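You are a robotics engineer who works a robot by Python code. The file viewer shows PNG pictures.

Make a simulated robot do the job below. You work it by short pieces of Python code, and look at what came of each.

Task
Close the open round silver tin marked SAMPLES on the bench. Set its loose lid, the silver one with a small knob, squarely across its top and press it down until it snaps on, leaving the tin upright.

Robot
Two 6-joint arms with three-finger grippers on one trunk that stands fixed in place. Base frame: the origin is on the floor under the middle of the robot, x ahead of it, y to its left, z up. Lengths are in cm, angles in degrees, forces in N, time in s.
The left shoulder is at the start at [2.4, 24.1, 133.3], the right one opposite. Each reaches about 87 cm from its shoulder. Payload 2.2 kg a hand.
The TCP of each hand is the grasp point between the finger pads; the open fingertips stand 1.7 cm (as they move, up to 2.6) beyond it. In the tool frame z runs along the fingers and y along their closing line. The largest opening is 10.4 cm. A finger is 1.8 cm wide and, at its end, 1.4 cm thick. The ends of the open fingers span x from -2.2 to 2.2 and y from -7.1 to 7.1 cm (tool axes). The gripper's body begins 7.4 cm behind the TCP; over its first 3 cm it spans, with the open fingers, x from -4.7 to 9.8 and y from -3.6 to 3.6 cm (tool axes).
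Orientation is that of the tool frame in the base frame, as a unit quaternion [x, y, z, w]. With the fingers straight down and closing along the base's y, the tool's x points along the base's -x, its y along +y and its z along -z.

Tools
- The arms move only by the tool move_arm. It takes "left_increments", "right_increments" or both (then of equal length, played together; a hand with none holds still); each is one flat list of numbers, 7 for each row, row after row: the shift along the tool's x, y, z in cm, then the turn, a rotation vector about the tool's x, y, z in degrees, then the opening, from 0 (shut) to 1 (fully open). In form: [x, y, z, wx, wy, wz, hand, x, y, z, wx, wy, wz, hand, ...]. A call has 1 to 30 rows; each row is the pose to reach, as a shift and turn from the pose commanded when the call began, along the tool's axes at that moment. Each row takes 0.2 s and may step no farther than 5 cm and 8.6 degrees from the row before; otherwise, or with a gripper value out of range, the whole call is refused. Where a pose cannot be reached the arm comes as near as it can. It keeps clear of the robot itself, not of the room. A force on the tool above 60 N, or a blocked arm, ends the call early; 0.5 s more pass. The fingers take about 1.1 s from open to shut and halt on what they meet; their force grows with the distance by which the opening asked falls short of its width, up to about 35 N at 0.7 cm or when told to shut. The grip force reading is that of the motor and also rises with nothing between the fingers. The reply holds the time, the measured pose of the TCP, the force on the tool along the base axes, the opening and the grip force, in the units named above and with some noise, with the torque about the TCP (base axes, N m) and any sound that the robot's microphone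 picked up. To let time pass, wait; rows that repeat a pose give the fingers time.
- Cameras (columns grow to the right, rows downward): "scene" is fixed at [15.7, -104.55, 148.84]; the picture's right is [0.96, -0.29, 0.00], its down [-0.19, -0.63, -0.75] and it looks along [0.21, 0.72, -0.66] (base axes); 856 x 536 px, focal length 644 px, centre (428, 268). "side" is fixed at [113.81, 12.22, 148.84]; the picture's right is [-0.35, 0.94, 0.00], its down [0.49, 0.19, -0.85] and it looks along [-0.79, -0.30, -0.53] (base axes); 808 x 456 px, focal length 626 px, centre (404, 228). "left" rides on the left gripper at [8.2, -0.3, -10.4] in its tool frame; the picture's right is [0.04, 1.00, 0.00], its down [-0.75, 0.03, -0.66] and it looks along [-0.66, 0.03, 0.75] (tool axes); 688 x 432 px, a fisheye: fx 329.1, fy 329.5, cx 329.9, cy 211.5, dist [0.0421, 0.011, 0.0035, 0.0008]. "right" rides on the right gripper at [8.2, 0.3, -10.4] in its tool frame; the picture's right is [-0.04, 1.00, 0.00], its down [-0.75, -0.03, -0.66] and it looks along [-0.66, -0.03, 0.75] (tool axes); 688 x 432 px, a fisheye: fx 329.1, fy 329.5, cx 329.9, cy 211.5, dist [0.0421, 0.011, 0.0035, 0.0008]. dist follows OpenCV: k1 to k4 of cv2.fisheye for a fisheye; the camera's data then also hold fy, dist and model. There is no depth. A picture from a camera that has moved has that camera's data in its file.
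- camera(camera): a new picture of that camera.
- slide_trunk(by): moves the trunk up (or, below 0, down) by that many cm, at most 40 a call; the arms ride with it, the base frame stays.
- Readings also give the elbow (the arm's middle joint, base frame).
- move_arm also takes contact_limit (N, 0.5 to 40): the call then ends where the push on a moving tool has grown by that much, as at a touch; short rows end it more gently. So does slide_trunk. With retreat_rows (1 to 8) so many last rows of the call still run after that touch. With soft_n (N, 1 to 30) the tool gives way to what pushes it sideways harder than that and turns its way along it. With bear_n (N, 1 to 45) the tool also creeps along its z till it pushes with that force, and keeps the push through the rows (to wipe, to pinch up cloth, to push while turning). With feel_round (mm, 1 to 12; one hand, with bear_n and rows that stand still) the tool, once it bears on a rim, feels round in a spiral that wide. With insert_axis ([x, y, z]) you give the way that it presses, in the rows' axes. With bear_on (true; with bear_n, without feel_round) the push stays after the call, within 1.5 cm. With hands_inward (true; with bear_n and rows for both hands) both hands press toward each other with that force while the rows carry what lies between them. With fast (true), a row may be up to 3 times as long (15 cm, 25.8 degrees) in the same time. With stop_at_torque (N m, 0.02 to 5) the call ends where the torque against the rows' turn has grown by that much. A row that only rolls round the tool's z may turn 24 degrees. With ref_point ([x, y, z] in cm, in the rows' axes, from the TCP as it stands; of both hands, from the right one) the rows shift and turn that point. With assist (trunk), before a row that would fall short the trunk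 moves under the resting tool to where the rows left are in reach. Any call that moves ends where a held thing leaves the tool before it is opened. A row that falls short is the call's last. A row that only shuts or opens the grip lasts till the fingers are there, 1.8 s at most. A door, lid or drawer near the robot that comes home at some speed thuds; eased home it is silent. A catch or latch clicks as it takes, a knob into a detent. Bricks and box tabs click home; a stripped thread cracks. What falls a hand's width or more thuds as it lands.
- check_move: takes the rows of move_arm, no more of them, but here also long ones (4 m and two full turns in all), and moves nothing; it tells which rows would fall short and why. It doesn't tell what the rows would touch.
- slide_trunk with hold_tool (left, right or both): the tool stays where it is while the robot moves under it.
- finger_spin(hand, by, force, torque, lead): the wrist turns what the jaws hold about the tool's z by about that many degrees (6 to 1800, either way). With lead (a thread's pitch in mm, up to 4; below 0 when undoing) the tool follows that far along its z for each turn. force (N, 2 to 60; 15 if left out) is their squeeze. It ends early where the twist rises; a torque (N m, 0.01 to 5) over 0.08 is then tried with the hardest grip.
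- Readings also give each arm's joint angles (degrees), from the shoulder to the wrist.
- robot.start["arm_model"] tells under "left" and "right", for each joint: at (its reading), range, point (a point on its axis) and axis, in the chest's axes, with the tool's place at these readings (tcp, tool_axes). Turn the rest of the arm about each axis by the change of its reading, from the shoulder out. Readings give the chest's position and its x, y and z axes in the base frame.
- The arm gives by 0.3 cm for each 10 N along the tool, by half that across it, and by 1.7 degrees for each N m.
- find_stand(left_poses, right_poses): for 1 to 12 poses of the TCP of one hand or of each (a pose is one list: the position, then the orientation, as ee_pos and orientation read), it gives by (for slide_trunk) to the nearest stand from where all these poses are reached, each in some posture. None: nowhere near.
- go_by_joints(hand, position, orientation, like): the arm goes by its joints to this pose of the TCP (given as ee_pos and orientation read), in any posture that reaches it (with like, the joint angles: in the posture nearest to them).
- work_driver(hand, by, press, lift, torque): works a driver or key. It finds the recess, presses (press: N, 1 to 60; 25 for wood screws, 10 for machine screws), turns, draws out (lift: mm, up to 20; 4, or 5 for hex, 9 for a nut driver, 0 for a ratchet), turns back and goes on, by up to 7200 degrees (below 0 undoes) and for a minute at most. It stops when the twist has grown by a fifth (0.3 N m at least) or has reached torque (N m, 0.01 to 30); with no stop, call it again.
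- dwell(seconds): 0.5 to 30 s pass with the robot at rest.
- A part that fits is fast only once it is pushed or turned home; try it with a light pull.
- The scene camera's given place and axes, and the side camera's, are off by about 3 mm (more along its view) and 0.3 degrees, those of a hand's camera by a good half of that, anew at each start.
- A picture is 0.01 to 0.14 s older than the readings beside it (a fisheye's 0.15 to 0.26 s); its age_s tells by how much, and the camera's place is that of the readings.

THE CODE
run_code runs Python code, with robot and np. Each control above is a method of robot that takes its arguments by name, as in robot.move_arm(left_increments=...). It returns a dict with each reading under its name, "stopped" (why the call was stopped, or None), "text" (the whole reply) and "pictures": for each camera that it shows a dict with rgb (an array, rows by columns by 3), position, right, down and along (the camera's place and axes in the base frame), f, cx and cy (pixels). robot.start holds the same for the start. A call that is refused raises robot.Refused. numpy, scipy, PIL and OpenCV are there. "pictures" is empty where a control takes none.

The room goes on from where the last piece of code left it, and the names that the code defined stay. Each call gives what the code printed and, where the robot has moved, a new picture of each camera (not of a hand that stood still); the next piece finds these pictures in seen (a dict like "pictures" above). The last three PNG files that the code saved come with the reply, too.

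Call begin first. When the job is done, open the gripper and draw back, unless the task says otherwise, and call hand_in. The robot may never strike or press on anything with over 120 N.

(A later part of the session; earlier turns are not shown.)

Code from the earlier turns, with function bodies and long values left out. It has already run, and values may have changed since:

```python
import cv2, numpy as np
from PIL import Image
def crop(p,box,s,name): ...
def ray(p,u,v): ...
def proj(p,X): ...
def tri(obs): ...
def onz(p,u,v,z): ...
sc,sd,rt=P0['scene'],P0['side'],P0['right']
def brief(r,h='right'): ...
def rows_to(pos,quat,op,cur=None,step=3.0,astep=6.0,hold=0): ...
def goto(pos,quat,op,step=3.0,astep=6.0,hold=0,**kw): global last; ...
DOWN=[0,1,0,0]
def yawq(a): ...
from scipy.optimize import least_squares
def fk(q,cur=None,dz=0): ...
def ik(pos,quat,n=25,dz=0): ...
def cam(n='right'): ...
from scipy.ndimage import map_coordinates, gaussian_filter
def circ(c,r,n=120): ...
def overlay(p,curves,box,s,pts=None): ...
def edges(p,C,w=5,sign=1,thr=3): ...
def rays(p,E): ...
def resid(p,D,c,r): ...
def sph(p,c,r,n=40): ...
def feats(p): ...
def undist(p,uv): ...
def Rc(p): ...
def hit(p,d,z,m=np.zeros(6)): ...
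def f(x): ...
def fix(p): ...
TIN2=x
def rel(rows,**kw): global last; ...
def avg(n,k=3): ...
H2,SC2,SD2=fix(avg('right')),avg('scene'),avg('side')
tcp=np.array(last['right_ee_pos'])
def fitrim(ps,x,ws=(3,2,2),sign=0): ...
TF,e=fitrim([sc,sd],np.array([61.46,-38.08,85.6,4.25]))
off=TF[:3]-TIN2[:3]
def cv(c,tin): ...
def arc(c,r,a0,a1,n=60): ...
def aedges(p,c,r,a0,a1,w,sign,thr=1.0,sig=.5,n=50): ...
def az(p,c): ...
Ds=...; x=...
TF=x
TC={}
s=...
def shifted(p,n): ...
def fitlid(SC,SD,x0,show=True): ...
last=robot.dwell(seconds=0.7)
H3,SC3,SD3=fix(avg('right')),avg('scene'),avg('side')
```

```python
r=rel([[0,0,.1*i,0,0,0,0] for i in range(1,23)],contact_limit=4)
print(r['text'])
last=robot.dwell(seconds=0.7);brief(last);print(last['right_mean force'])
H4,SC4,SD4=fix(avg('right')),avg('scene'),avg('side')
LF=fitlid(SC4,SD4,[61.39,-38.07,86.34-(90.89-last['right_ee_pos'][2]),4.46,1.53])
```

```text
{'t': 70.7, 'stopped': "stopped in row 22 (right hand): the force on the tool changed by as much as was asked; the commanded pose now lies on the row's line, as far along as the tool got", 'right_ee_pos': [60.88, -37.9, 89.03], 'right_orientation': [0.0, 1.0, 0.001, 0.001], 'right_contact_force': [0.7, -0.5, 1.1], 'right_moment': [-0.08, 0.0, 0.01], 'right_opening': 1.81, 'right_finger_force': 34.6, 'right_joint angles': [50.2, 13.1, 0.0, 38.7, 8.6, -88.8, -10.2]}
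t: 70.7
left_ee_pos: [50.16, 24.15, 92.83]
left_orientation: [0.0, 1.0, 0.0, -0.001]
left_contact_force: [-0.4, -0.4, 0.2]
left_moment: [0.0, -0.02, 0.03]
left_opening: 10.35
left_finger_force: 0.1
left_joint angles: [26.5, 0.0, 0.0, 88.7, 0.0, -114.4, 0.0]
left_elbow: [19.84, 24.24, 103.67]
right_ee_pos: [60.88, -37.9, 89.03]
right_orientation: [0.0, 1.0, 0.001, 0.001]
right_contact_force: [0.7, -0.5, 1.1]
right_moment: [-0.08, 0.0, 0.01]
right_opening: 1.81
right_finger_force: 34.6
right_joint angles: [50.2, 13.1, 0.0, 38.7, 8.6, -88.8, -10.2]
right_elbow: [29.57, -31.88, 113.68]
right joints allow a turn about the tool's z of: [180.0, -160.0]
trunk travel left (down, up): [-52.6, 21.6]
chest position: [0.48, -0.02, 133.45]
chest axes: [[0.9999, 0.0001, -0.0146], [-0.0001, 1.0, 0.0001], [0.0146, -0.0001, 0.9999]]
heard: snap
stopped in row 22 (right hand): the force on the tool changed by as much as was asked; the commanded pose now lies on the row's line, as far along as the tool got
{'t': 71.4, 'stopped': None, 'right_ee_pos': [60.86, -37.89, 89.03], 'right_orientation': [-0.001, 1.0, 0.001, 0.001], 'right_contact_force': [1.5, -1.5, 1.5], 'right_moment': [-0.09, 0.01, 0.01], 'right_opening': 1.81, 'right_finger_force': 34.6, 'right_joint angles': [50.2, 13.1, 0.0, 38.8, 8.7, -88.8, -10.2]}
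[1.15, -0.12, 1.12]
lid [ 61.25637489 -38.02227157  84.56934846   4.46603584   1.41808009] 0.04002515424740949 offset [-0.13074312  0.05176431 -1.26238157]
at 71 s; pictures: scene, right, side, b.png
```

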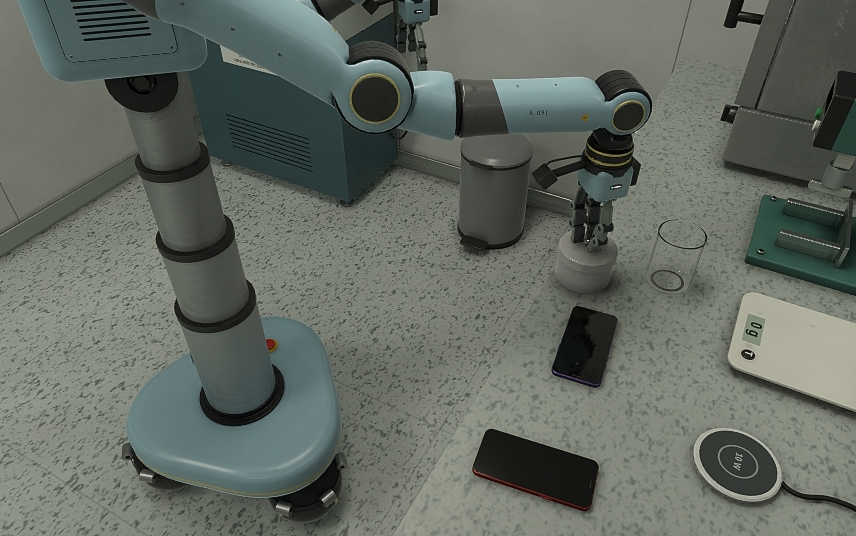

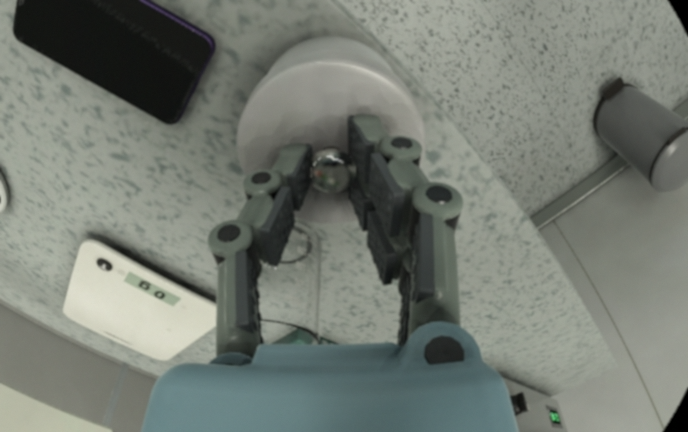

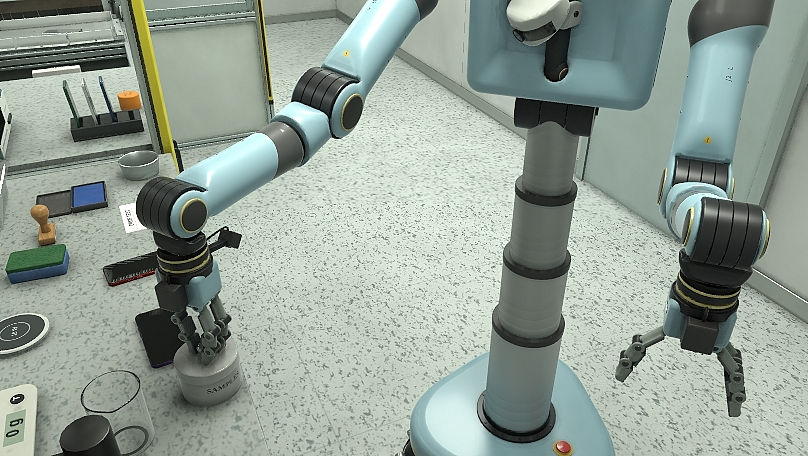

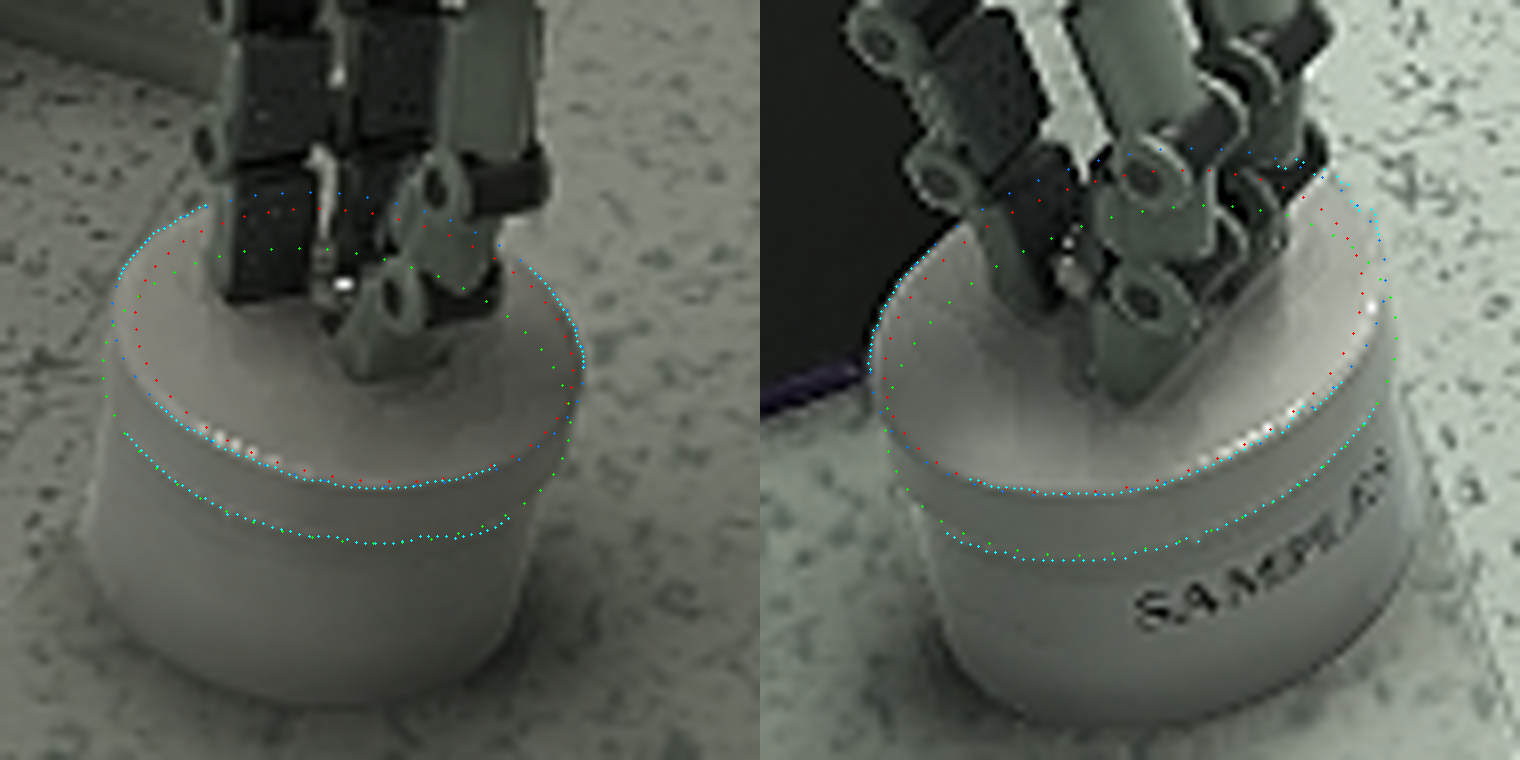

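```python
r=rel([[0,0,0,0,0,0,0]]*12,bear_n=22);print(r['text'])
last=robot.dwell(seconds=0.5);brief(last);print(last['right_mean force'])
SC5,SD5=avg('scene'),avg('side')
LF=fitlid(SC5,SD5,LF)
```

```text
{'t': 73.9, 'stopped': None, 'right_ee_pos': [60.87, -37.88, 89.02], 'right_orientation': [0.0, 1.0, 0.001, 0.004], 'right_contact_force': [-4.6, -0.2, 20.4], 'right_moment': [-0.07, 0.03, -0.02], 'right_opening': 1.81, 'right_finger_force': 34.8, 'right_joint angles': [50.6, 13.1, 0.0, 37.7, 8.6, -87.9, -10.3]}
t: 73.9
left_ee_pos: [49.79, 24.2, 93.01]
left_orientation: [0.0, 1.0, 0.0, 0.001]
left_contact_force: [0.0, -0.5, 0.0]
left_mean force: [0.26, 0.04, 0.07]
left_moment: [0.0, 0.0, 0.01]
left_opening: 10.35
left_finger_force: 0.1
left_joint angles: [26.5, 0.0, 0.0, 88.7, 0.0, -114.4, 0.0]
left_elbow: [19.84, 24.24, 103.67]
right_ee_pos: [60.87, -37.88, 89.02]
right_orientation: [0.0, 1.0, 0.001, 0.004]
right_contact_force: [-4.6, -0.2, 20.4]
right_mean force: [-3.96, -0.44, 19.6]
right_moment: [-0.07, 0.03, -0.02]
right_opening: 1.81
right_finger_force: 34.8
right_joint angles: [50.6, 13.1, 0.0, 37.7, 8.6, -87.9, -10.3]
right_elbow: [29.74, -31.8, 114.18]
right joints allow a turn about the tool's z of: [180.0, -160.0]
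trunk travel left (down, up): [-52.6, 21.6]
chest position: [0.18, 0.1, 133.39]
chest axes: [[0.9999, 0.0, -0.0125], [0.0, 1.0, -0.0009], [0.0125, 0.0009, 0.9999]]
{'t': 74.4, 'stopped': None, 'right_ee_pos': [60.87, -37.88, 89.02], 'right_orientation': [0.0, 1.0, 0.001, 0.004], 'right_contact_force': [-5.1, -0.7, 20.1], 'right_moment': [-0.09, 0.07, -0.03], 'right_opening': 1.81, 'right_finger_force': 34.7, 'right_joint angles': [50.6, 13.1, 0.0, 37.7, 8.6, -87.9, -10.3]}
[-4.53, -0.46, 20.57]
lid [ 61.29112691 -38.01188056  84.5608554    4.46133637   1.42527226] 0.04411198224680124 offset [-0.0959911   0.06215533 -1.27087463]
at 74 s; pictures: scene, side, b.png
```

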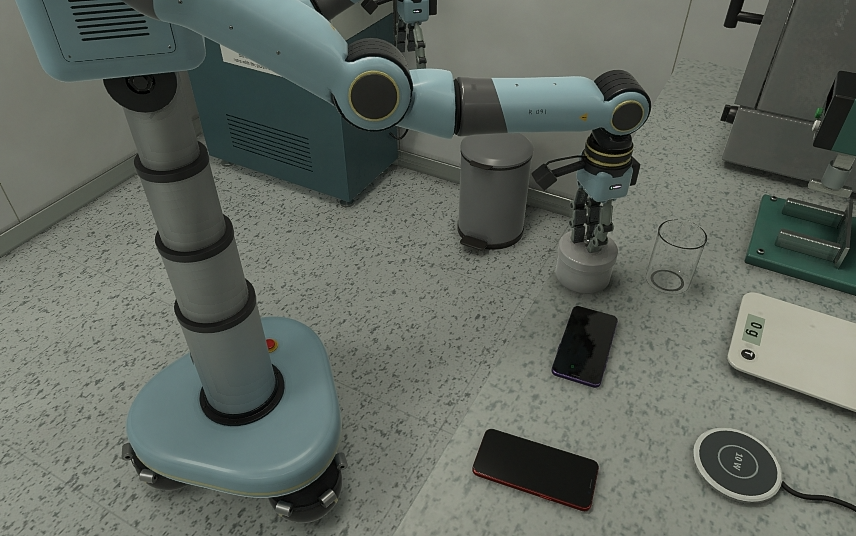

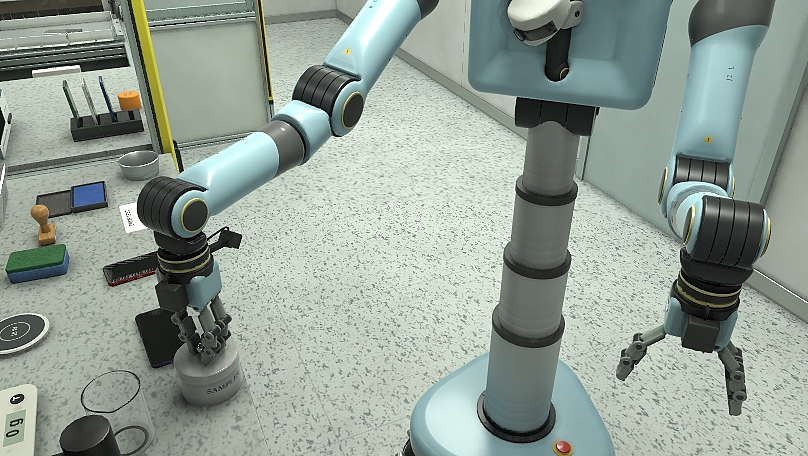

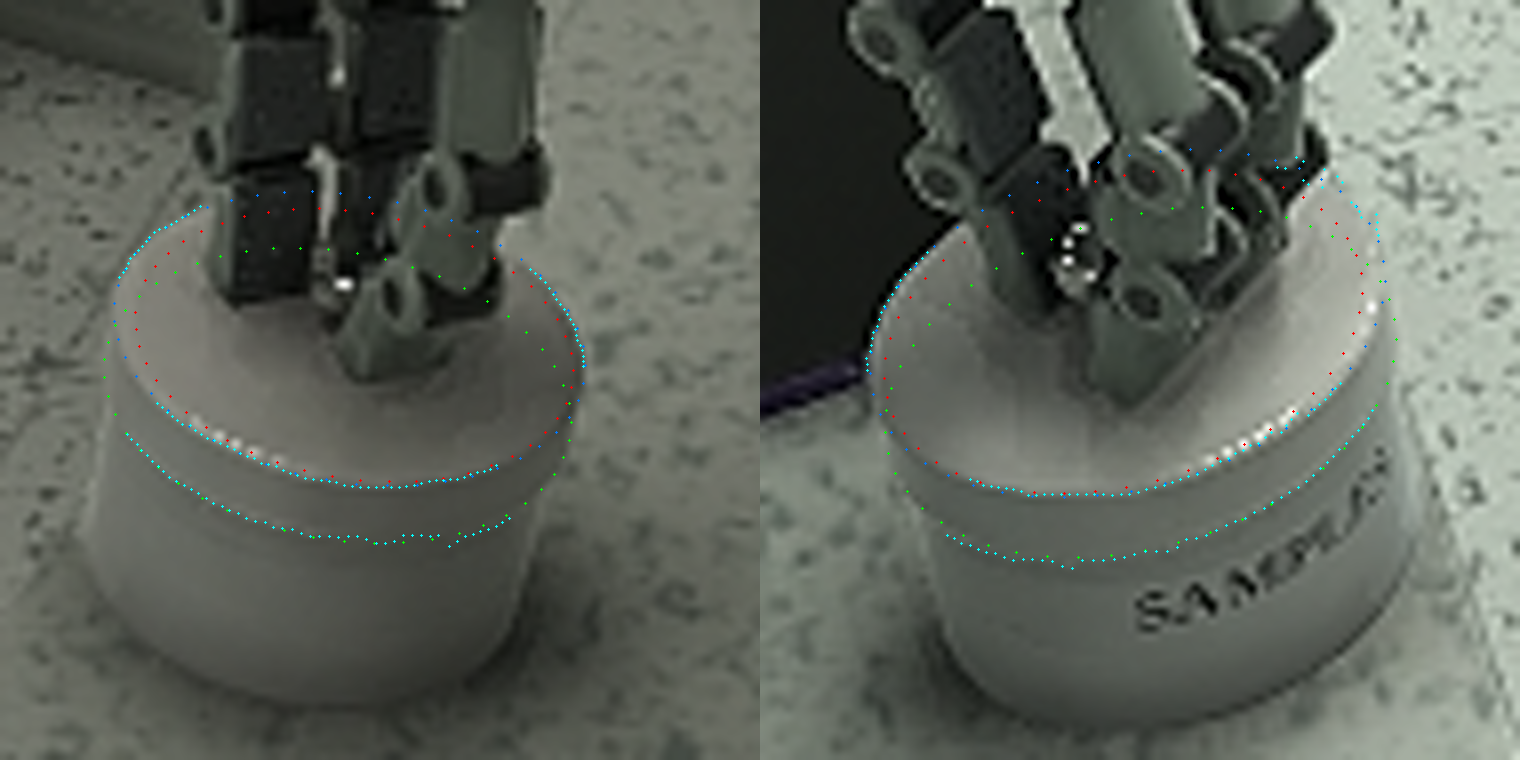

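```python
for i in range(12):
    r=rel([[0,0,-.1,0,0,0,0],[0,0,-.2,0,0,0,0],[0,0,-.2,0,0,0,0],[0,0,-.2,0,0,0,0]])
    print(r.get('right_mean force'),[l for l in r['text'].split('\n') if 'heard' in l])
    if r['right_ee_pos'][2]>89.4: break
last=robot.dwell(seconds=1.5);brief(last);print(last['right_mean force'])
SC6,SD6=avg('scene'),avg('side')
a=np.hstack([overlay(SC5,[],(545,215,635,305),6),overlay(SC6,[],(545,215,635,305),6)])
b=np.hstack([overlay(SD5,[],(165,325,255,415),6),overlay(SD6,[],(165,325,255,415),6)])
Image.fromarray(np.vstack([a,b])).save('a.png')
```

```text
{'t': 75.3, 'stopped': None, 'right_ee_pos': [60.87, -37.88, 89.02], 'right_orientation': [0.0, 1.0, 0.001, 0.004], 'right_contact_force': [-0.1, -1.0, 15.9], 'right_moment': [-0.05, 0.03, -0.05], 'right_opening': 1.81, 'right_finger_force': 34.8, 'right_joint angles': [50.2, 13.1, 0.0, 38.6, 8.6, -88.3, -10.2]}
[-1.9, -1.22, 16.45] []
{'t': 76.2, 'stopped': None, 'right_ee_pos': [60.88, -37.88, 89.02], 'right_orientation': [0.0, 1.0, 0.0, 0.004], 'right_contact_force': [-2.7, -2.4, 13.9], 'right_moment': [-0.08, -0.02, 0.01], 'right_opening': 1.81, 'right_finger_force': 34.4, 'right_joint angles': [50.4, 13.0, 0.0, 38.3, 8.6, -88.2, -10.2]}
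[-2.3, -1.85, 14.56] []
{'t': 77.1, 'stopped': None, 'right_ee_pos': [60.88, -37.88, 89.02], 'right_orientation': [0.0, 1.0, 0.001, 0.003], 'right_contact_force': [-0.2, -0.5, 9.3], 'right_moment': [-0.07, -0.02, -0.04], 'right_opening': 1.81, 'right_finger_force': 34.6, 'right_joint angles': [50.1, 13.1, 0.0, 38.7, 8.6, -88.4, -10.2]}
[-0.98, -0.46, 9.31] []
{'t': 78.0, 'stopped': None, 'right_ee_pos': [60.9, -37.88, 89.02], 'right_orientation': [0.0, 1.0, 0.0, 0.002], 'right_contact_force': [-0.3, 0.3, 3.8], 'right_moment': [-0.15, -0.09, 0.01], 'right_opening': 1.81, 'right_finger_force': 34.8, 'right_joint angles': [50.0, 13.1, 0.0, 39.1, 8.6, -88.7, -10.1]}
[-1.1, 0.26, 4.49] []
{'t': 78.9, 'stopped': None, 'right_ee_pos': [60.86, -37.87, 89.02], 'right_orientation': [0.0, 1.0, 0.0, 0.002], 'right_contact_force': [1.0, 0.4, 1.8], 'right_moment': [-0.11, -0.05, 0.01], 'right_opening': 1.81, 'right_finger_force': 35.1, 'right_joint angles': [49.9, 13.1, 0.0, 39.2, 8.7, -88.8, -10.1]}
[1.26, -0.16, 1.65] []
{'t': 80.0, 'stopped': None, 'right_ee_pos': [60.83, -37.91, 89.15], 'right_orientation': [0.0, 1.0, 0.002, 0.002], 'right_contact_force': [0.0, 0.3, 0.1], 'right_moment': [-0.02, -0.02, -0.02], 'right_opening': 1.81, 'right_finger_force': 34.7, 'right_joint angles': [49.9, 13.2, 0.0, 39.7, 9.0, -89.3, -10.2]}
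[-0.09, -0.01, -0.58] ['heard: pop']
{'t': 80.9, 'stopped': None, 'right_ee_pos': [60.79, -37.9, 89.33], 'right_orientation': [0.0, 1.0, 0.002, 0.002], 'right_contact_force': [0.2, 0.0, -1.1], 'right_moment': [0.02, 0.01, -0.02], 'right_opening': 1.81, 'right_finger_force': 34.8, 'right_joint angles': [49.9, 13.2, 0.0, 39.9, 8.9, -89.6, -10.1]}
[-0.08, -0.04, -0.5] []
{'t': 81.8, 'stopped': None, 'right_ee_pos': [60.77, -37.9, 89.62], 'right_orientation': [0.0, 1.0, 0.002, 0.002], 'right_contact_force': [-0.2, 0.5, 0.2], 'right_moment': [0.03, 0.0, 0.01], 'right_opening': 1.81, 'right_finger_force': 34.6, 'right_joint angles': [49.8, 13.2, 0.0, 40.5, 9.0, -90.0, -10.1]}
[0.16, -0.11, -0.17] []
{'t': 83.3, 'stopped': None, 'right_ee_pos': [60.77, -37.88, 89.61], 'right_orientation': [0.0, 1.0, 0.002, 0.002], 'right_contact_force': [0.1, 0.6, -0.3], 'right_moment': [0.02, 0.0, 0.0], 'right_opening': 1.81, 'right_finger_force': 34.4, 'right_joint angles': [49.7, 13.2, 0.0, 40.5, 9.0, -90.0, -10.1]}
[-0.03, 0.2, -0.47]
at 83 s; pictures: scene, right, side, a.png
```

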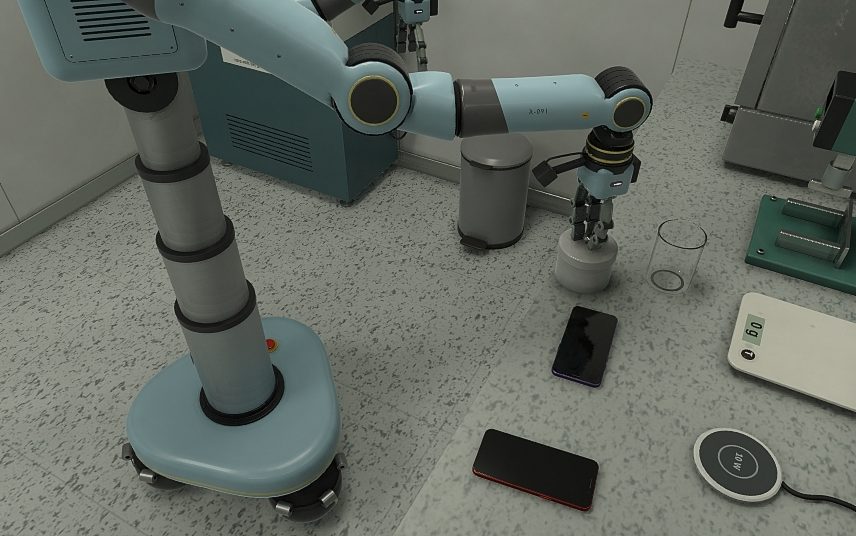

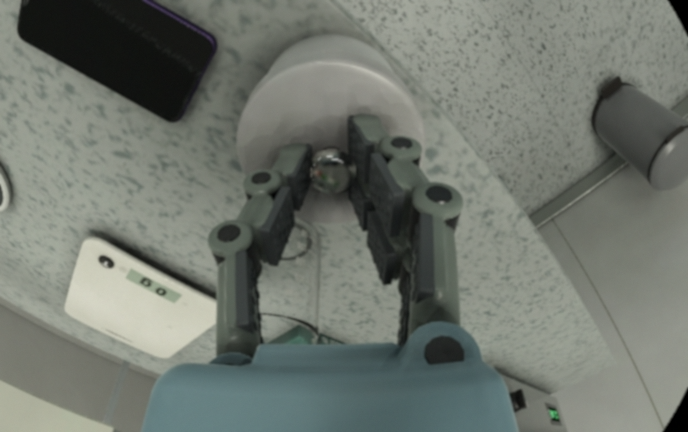

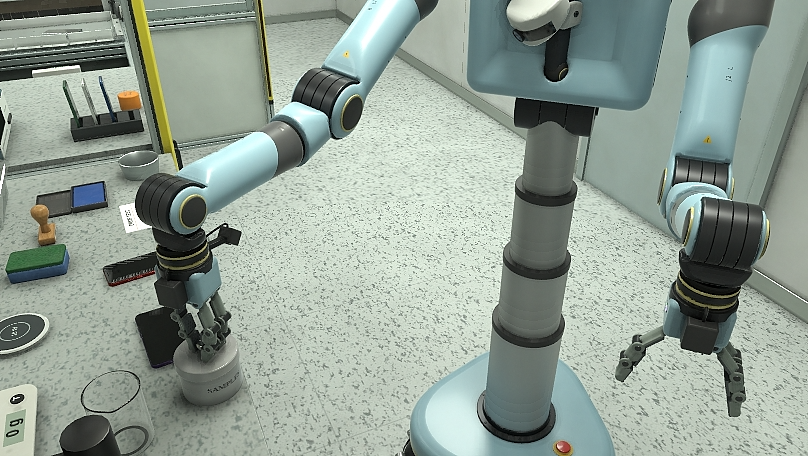

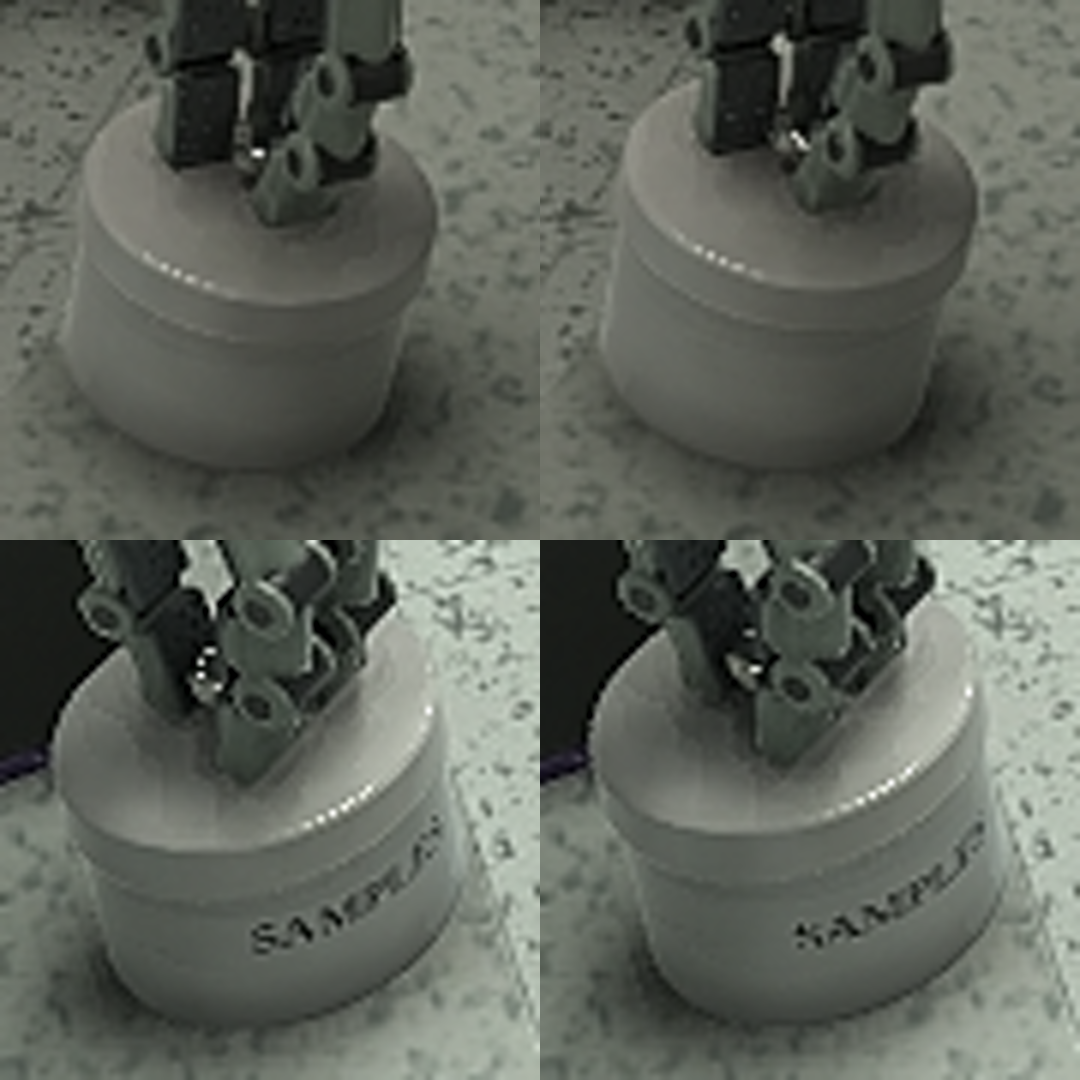

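```python
def step(dz,dx=0,dy=0,n=4):
    global last
    last=robot.move_arm(right_increments=[dx,dy,dz,0,0,0,0]*n)
    print(last['t'],last['right_ee_pos'],last['right_orientation'],last.get('right_mean force'),last['right_moment'],[l for l in last['text'].split('\n') if 'heard' in l],last['stopped'])
    return last
step(0.1,dx=-0.05)
for i in range(14):
    r=step(0.08)
    if r['right_mean force'][2]>10: break
```

```text
84.2 [60.97, -37.75, 89.44] [0.0, 1.0, 0.002, 0.001] [-0.69, -0.74, -0.56] [-0.02, 0.02, 0.01] [] None
85.5 [60.91, -37.62, 89.3] [0.0, 1.0, 0.002, 0.002] [-0.18, -0.06, -0.4] [-0.01, 0.02, -0.01] [] None
86.4 [60.87, -37.9, 89.37] [0.0, 1.0, 0.002, 0.002] [-0.26, 0.1, -0.28] [0.0, 0.02, -0.02] [] None
87.3 [60.76, -37.91, 89.31] [0.0, 1.0, 0.002, 0.002] [0.13, 0.16, -0.23] [0.0, 0.04, -0.02] [] None
88.2 [60.78, -37.84, 89.1] [0.0, 1.0, 0.002, 0.002] [0.06, 0.19, -0.03] [0.03, -0.02, -0.02] [] None
89.1 [60.81, -37.89, 88.96] [0.0, 1.0, 0.002, 0.002] [-0.33, -0.01, -0.17] [0.0, -0.04, 0.01] [] None
90.0 [60.81, -37.88, 88.96] [0.0, 1.0, 0.002, 0.002] [-0.09, 0.05, -0.61] [0.01, 0.0, -0.04] [] None
90.9 [60.82, -37.86, 88.97] [0.0, 1.0, 0.001, 0.002] [-0.1, -0.18, 0.86] [-0.04, -0.02, 0.01] [] None
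91.8 [60.84, -37.86, 88.96] [0.0, 1.0, 0.001, 0.002] [-1.6, 0.32, 3.43] [-0.06, -0.04, -0.01] ['heard: snap'] None
92.7 [60.84, -37.86, 88.96] [0.0, 1.0, 0.001, 0.002] [-1.43, 0.26, 3.6] [-0.06, 0.01, -0.05] [] None
93.6 [60.84, -37.86, 88.96] [0.0, 1.0, 0.0, 0.003] [-0.25, 0.58, 6.48] [-0.05, 0.04, -0.05] [] None
94.5 [60.84, -37.85, 88.96] [0.0, 1.0, 0.0, 0.003] [0.15, -0.01, 6.9] [-0.1, 0.06, 0.02] [] None
95.4 [60.84, -37.86, 88.96] [0.0, 1.0, 0.001, 0.003] [-0.5, 1.22, 8.63] [-0.08, 0.02, 0.0] [] None
96.3 [60.84, -37.86, 88.96] [0.0, 1.0, 0.0, 0.003] [-1.08, -0.2, 8.6] [-0.07, 0.04, 0.03] [] None
97.2 [60.84, -37.85, 88.96] [0.0, 1.0, 0.0, 0.003] [-1.64, -0.81, 10.57] [-0.08, 0.06, -0.01] [] None
at 97 s; pictures: scene, right, side
```

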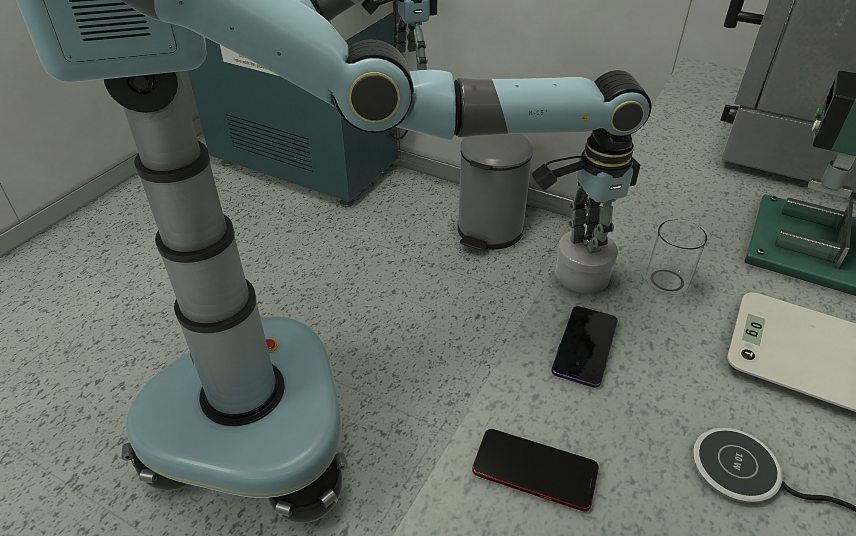

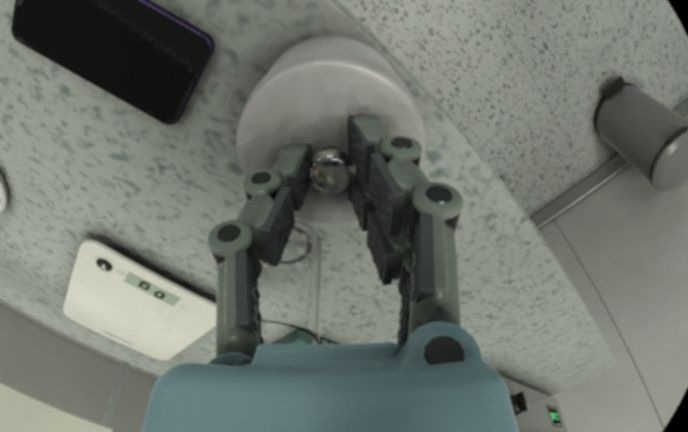

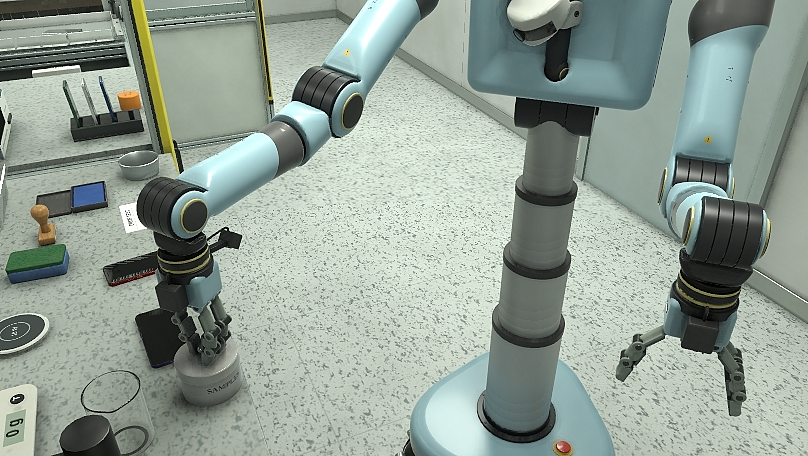

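```python
r=rel([[0,0,0,0,0,0,0]]*10,bear_n=22);print(r['right_mean force'],[l for l in r['text'].split('\n') if 'heard' in l])
for i in range(12):
    fz=last['right_mean force'][2]
    if fz<5.5: break
    step(-0.15 if fz>10 else -0.07)
r=rel([[0,0,0,0,0,0,o] for o in (.1,.14,.17,.2,.23,.27,.31,.35,.38,.38,.38)]);print(r['text'])
SC7,SD7,H7=avg('scene'),avg('side'),avg('right')
crop(H7,(210,20,460,260),4,'a.png')
```

```text
{'t': 99.4, 'stopped': None, 'right_ee_pos': [60.87, -37.91, 89.01], 'right_orientation': [0.0, 1.0, 0.0, 0.004], 'right_contact_force': [-5.2, 0.3, 18.6], 'right_moment': [-0.02, 0.09, 0.01], 'right_opening': 1.81, 'right_finger_force': 34.7, 'right_joint angles': [50.8, 13.0, 0.0, 37.3, 8.6, -87.6, -10.4]}
[-5.05, -0.26, 20.51] []
100.3 [60.92, -37.91, 89.01] [0.0, 1.0, 0.0, 0.004] [-4.61, -0.11, 17.8] [-0.05, 0.05, 0.0] [] None
101.2 [60.95, -37.87, 89.0] [0.0, 1.0, 0.0, 0.004] [-3.82, -0.11, 15.7] [-0.03, 0.07, 0.0] [] None
102.1 [60.95, -37.87, 89.0] [0.0, 1.0, 0.0, 0.004] [-0.35, -0.95, 11.89] [-0.03, 0.0, -0.04] [] None
103.0 [60.94, -37.87, 89.0] [0.0, 1.0, 0.0, 0.004] [0.77, 0.23, 10.21] [-0.05, -0.04, -0.03] [] None
103.9 [60.94, -37.87, 89.0] [0.0, 1.0, 0.0, 0.004] [1.66, -0.62, 5.9] [-0.09, -0.01, -0.01] [] None
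104.8 [60.94, -37.87, 89.0] [0.0, 1.0, 0.0, 0.004] [1.45, -0.72, 6.21] [-0.02, -0.08, -0.01] [] None
105.7 [60.94, -37.87, 89.0] [0.0, 1.0, 0.0, 0.003] [-0.31, -0.43, 4.87] [-0.06, -0.07, -0.04] [] None
{'t': 108.7, 'stopped': None, 'right_ee_pos': [60.98, -37.9, 89.0], 'right_orientation': [0.0, 1.0, 0.001, 0.001], 'right_contact_force': [0.3, -0.8, 1.2], 'right_moment': [0.01, 0.0, -0.03], 'right_opening': 3.95, 'right_finger_force': 0.4, 'right_joint angles': [50.6, 13.0, 0.0, 37.9, 8.5, -88.2, -10.3]}
t: 108.7
left_ee_pos: [50.15, 24.07, 92.86]
left_orientation: [0.0, 1.0, 0.0, 0.0]
left_contact_force: [0.0, -0.9, 0.7]
left_mean force: [-0.13, 0.04, 0.02]
left_moment: [0.02, -0.01, 0.03]
left_opening: 10.35
left_finger_force: 0.0
left_joint angles: [26.5, 0.0, 0.0, 88.7, 0.0, -114.4, 0.0]
left_elbow: [19.84, 24.24, 103.67]
right_ee_pos: [60.98, -37.9, 89.0]
right_orientation: [0.0, 1.0, 0.001, 0.001]
right_contact_force: [0.3, -0.8, 1.2]
right_mean force: [-0.09, 0.06, 1.37]
right_moment: [0.01, 0.0, -0.03]
right_opening: 3.95
right_finger_force: 0.4
right_joint angles: [50.6, 13.0, 0.0, 37.9, 8.5, -88.2, -10.3]
right_elbow: [29.92, -32.01, 114.23]
right joints allow a turn about the tool's z of: [180.0, -160.0]
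trunk travel left (down, up): [-52.6, 21.6]
chest position: [0.46, 0.05, 133.28]
chest axes: [[0.9999, 0.0, -0.0145], [0.0, 1.0, 0.0], [0.0145, 0.0, 0.9999]]
at 109 s; pictures: scene, right, side, a.png
```

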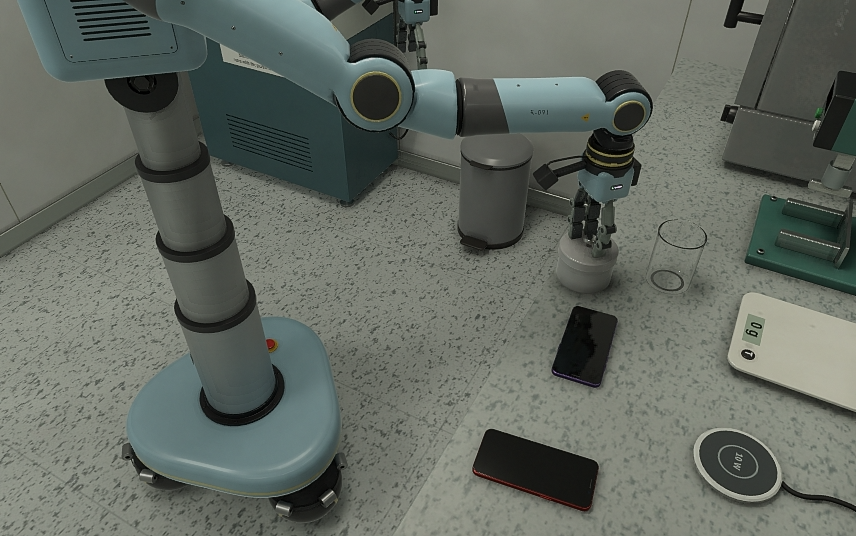

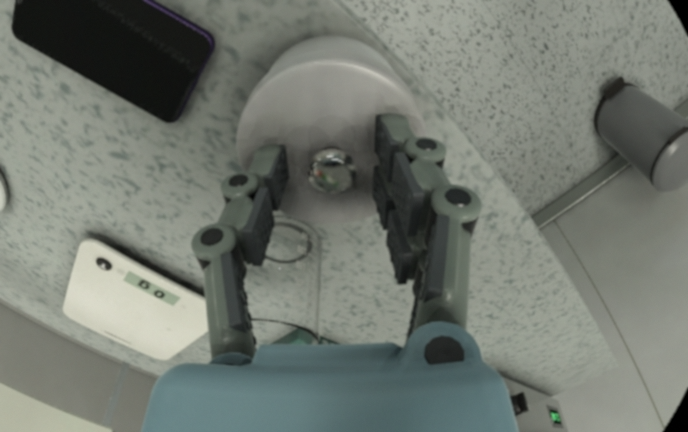

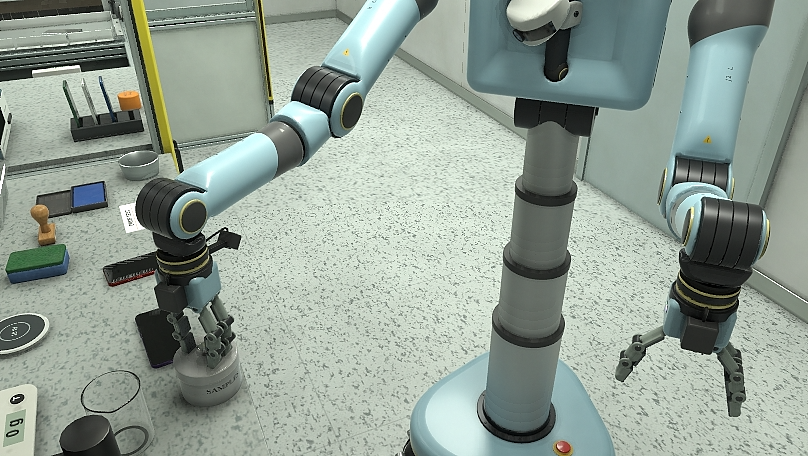

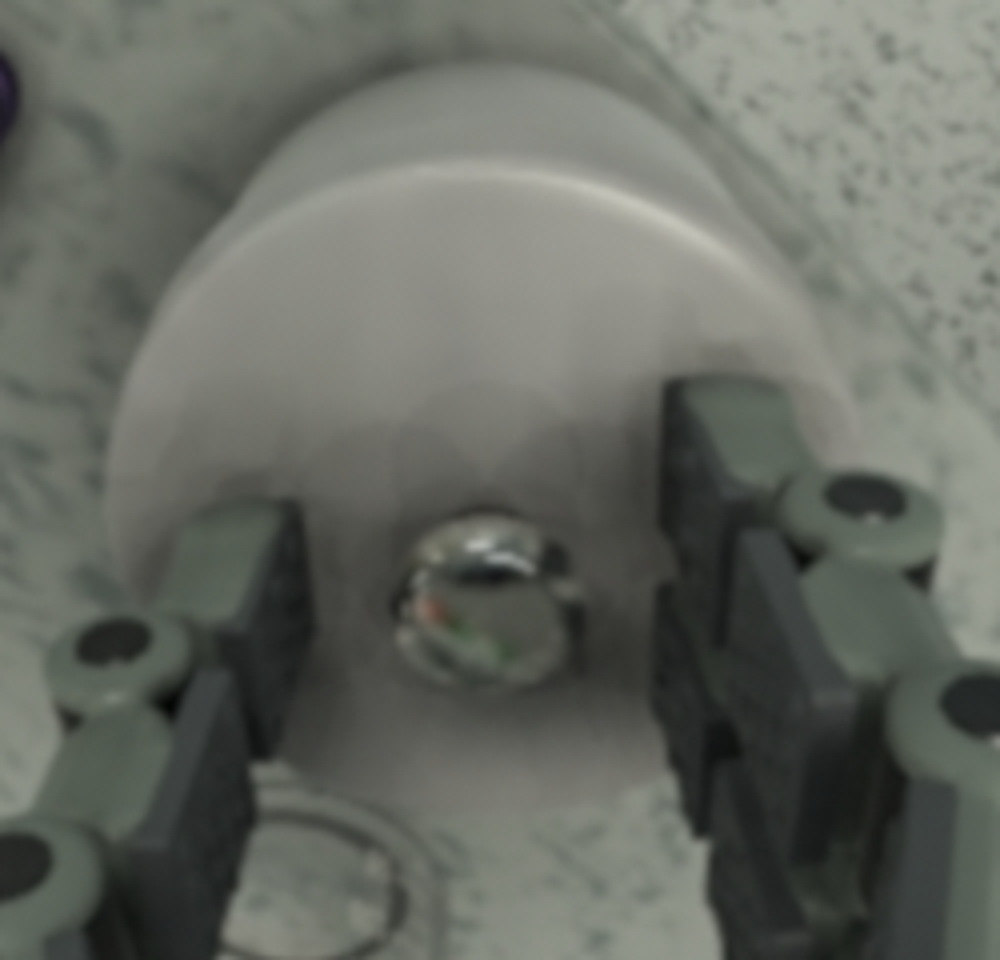

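```python
def heard(r): return [l for l in r['text'].split('\n') if 'heard' in l]
r=rel([[0,0,-z,0,0,0,.38] for z in (.3,.8,1.6,2.8,4,5.5,7)]);print(heard(r))
r=goto([50,-45,98],DOWN,1,step=2,hold=3);print(heard(r))
last=robot.dwell(seconds=2);print(heard(last))
SC8,SD8=avg('scene'),avg('side')
LF=fitlid(SC8,SD8,LF)
a=np.hstack([overlay(SC8,[],(545,215,635,305),7),overlay(SD8,[],(165,325,255,415),7)])
Image.fromarray(a).save('a.png')
d=np.abs(SC8['rgb'].astype(int)-sc['rgb']).max(2);d2=np.abs(SD8['rgb'].astype(int)-sd['rgb']).max(2)
Image.fromarray(np.clip(np.vstack([d[:,:808],d2])*3,0,255).astype(np.uint8)).save('c.png')
```

```text
{'t': 110.6, 'stopped': None, 'right_ee_pos': [60.83, -37.79, 95.73], 'right_orientation': [0.0, 1.0, 0.001, 0.001], 'right_contact_force': [0.1, -0.1, 0.4], 'right_moment': [-0.01, -0.02, 0.0], 'right_opening': 3.95, 'right_finger_force': 0.1, 'right_joint angles': [49.7, 14.0, 0.0, 51.5, 9.4, -100.9, -8.8]}
[]
{'t': 112.7, 'stopped': None, 'right_ee_pos': [49.76, -44.92, 98.07], 'right_orientation': [0.0, 1.0, 0.002, -0.001], 'right_contact_force': [1.1, -0.6, -0.2], 'right_moment': [-0.01, -0.01, -0.02], 'right_opening': 10.37, 'right_finger_force': 0.0, 'right_joint angles': [30.8, 30.1, 0.0, 82.3, 28.3, -113.4, -4.1]}
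[]
[]
lid [ 61.42021575 -38.01951769  84.50661403   4.43372972   1.5208995 ] 0.04397082461140478 offset [ 0.03309774  0.0545182  -1.325116  ]
at 115 s; pictures: scene, right, side, b.png, a.png, c.png
```

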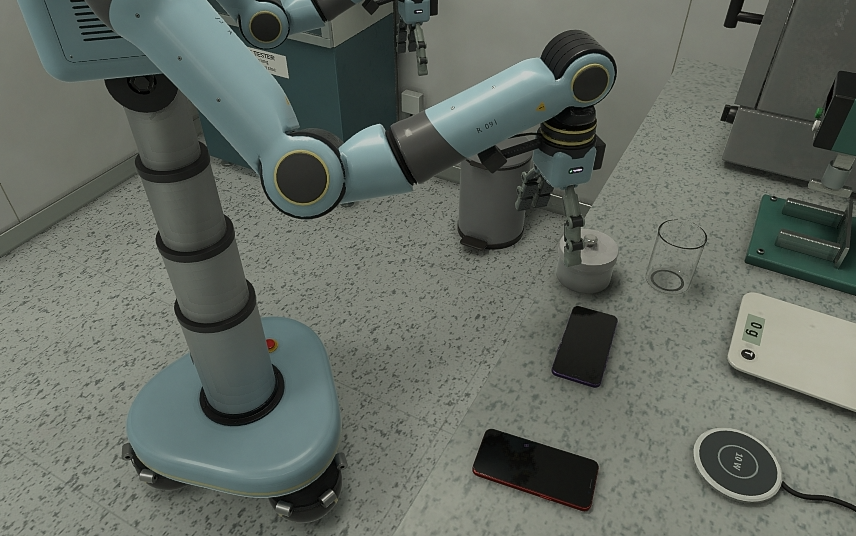

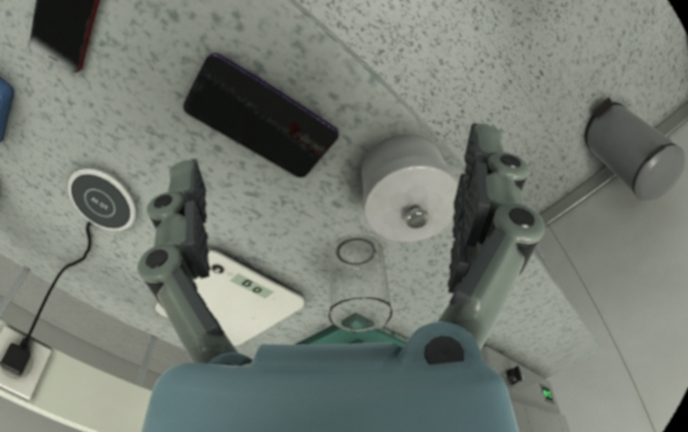

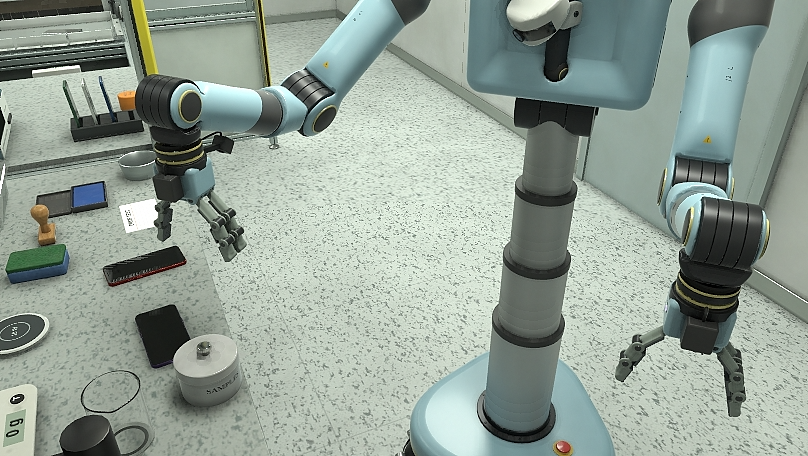

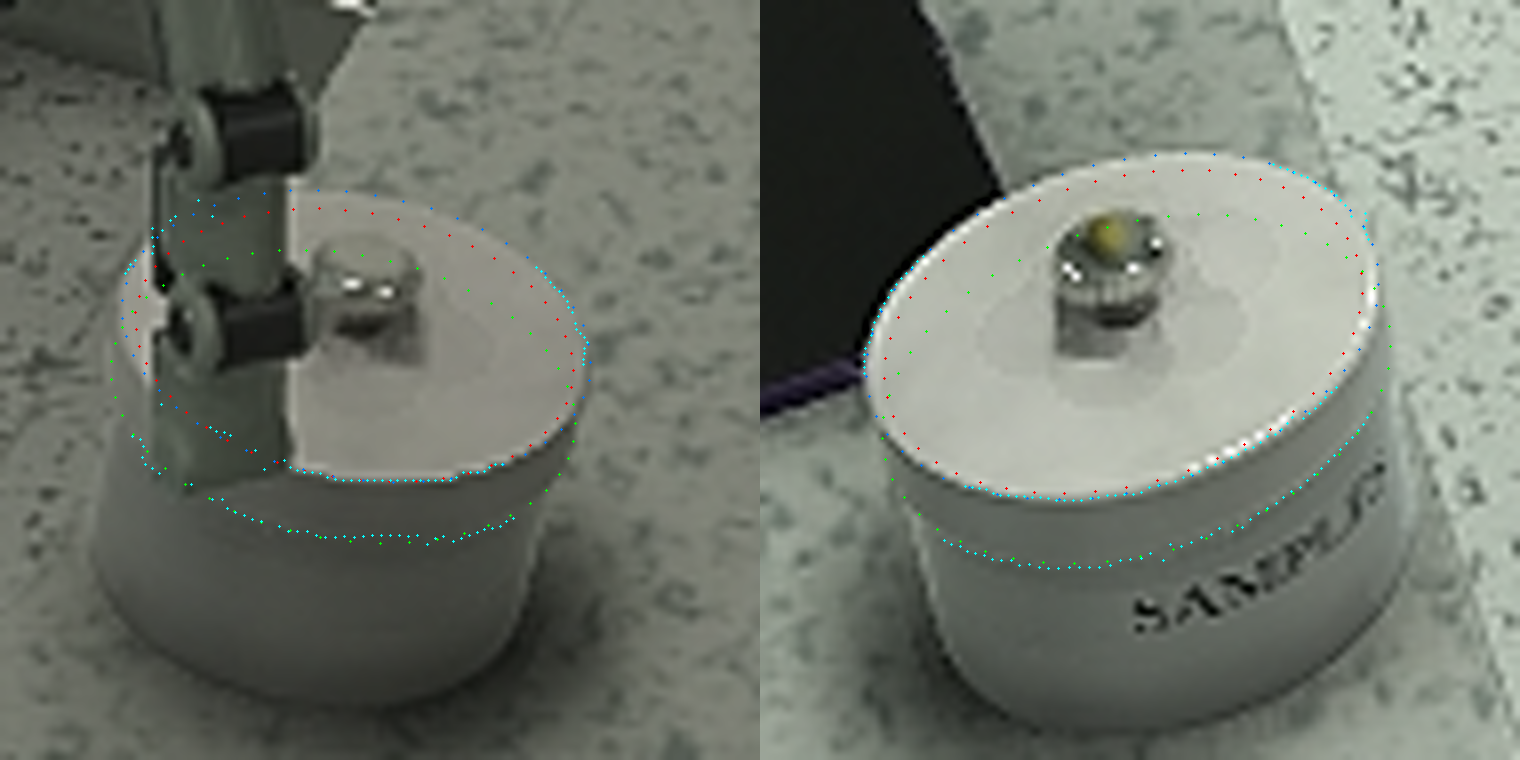

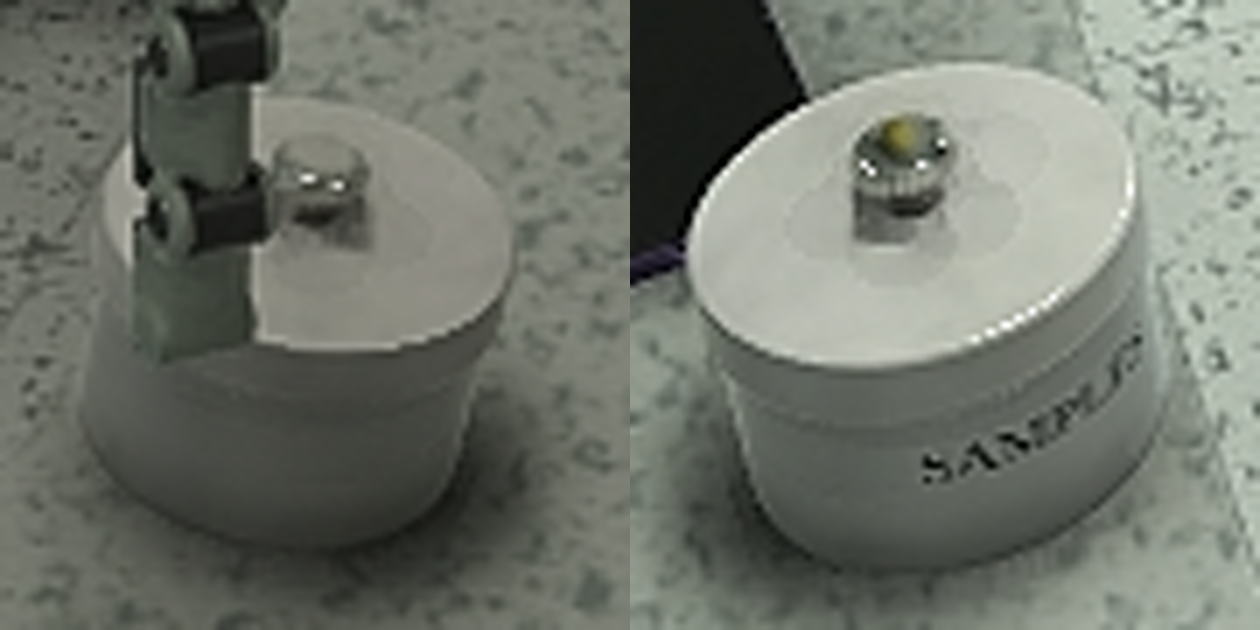

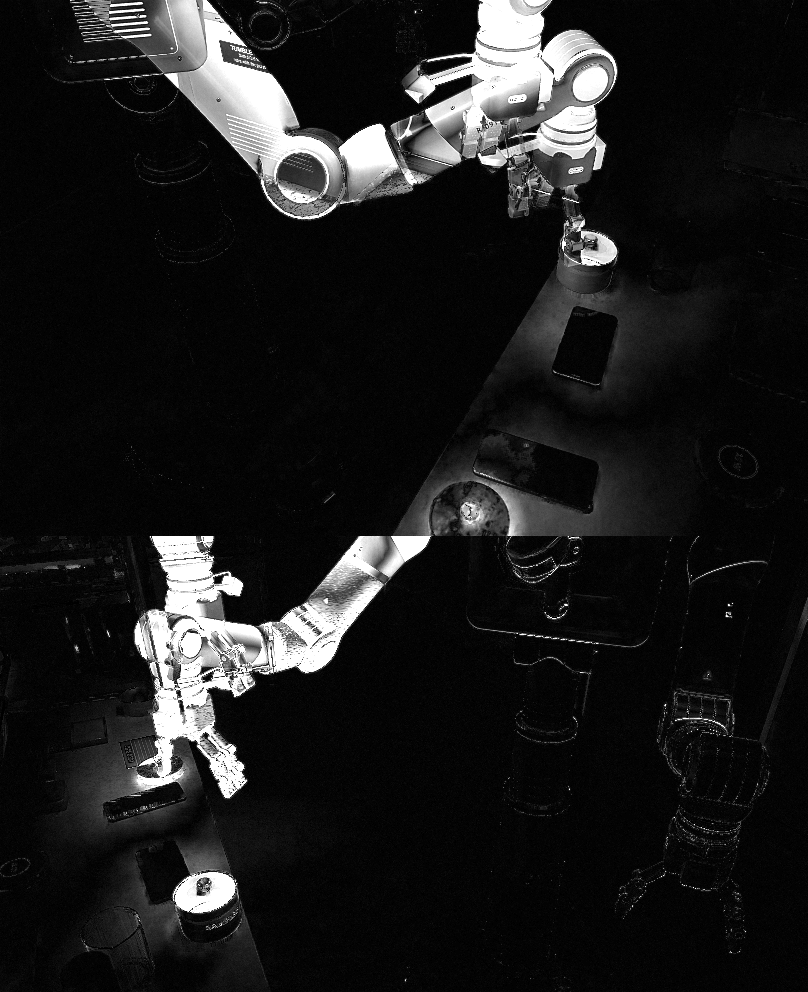

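Request:
hand_in()

```text
Handed in.
```

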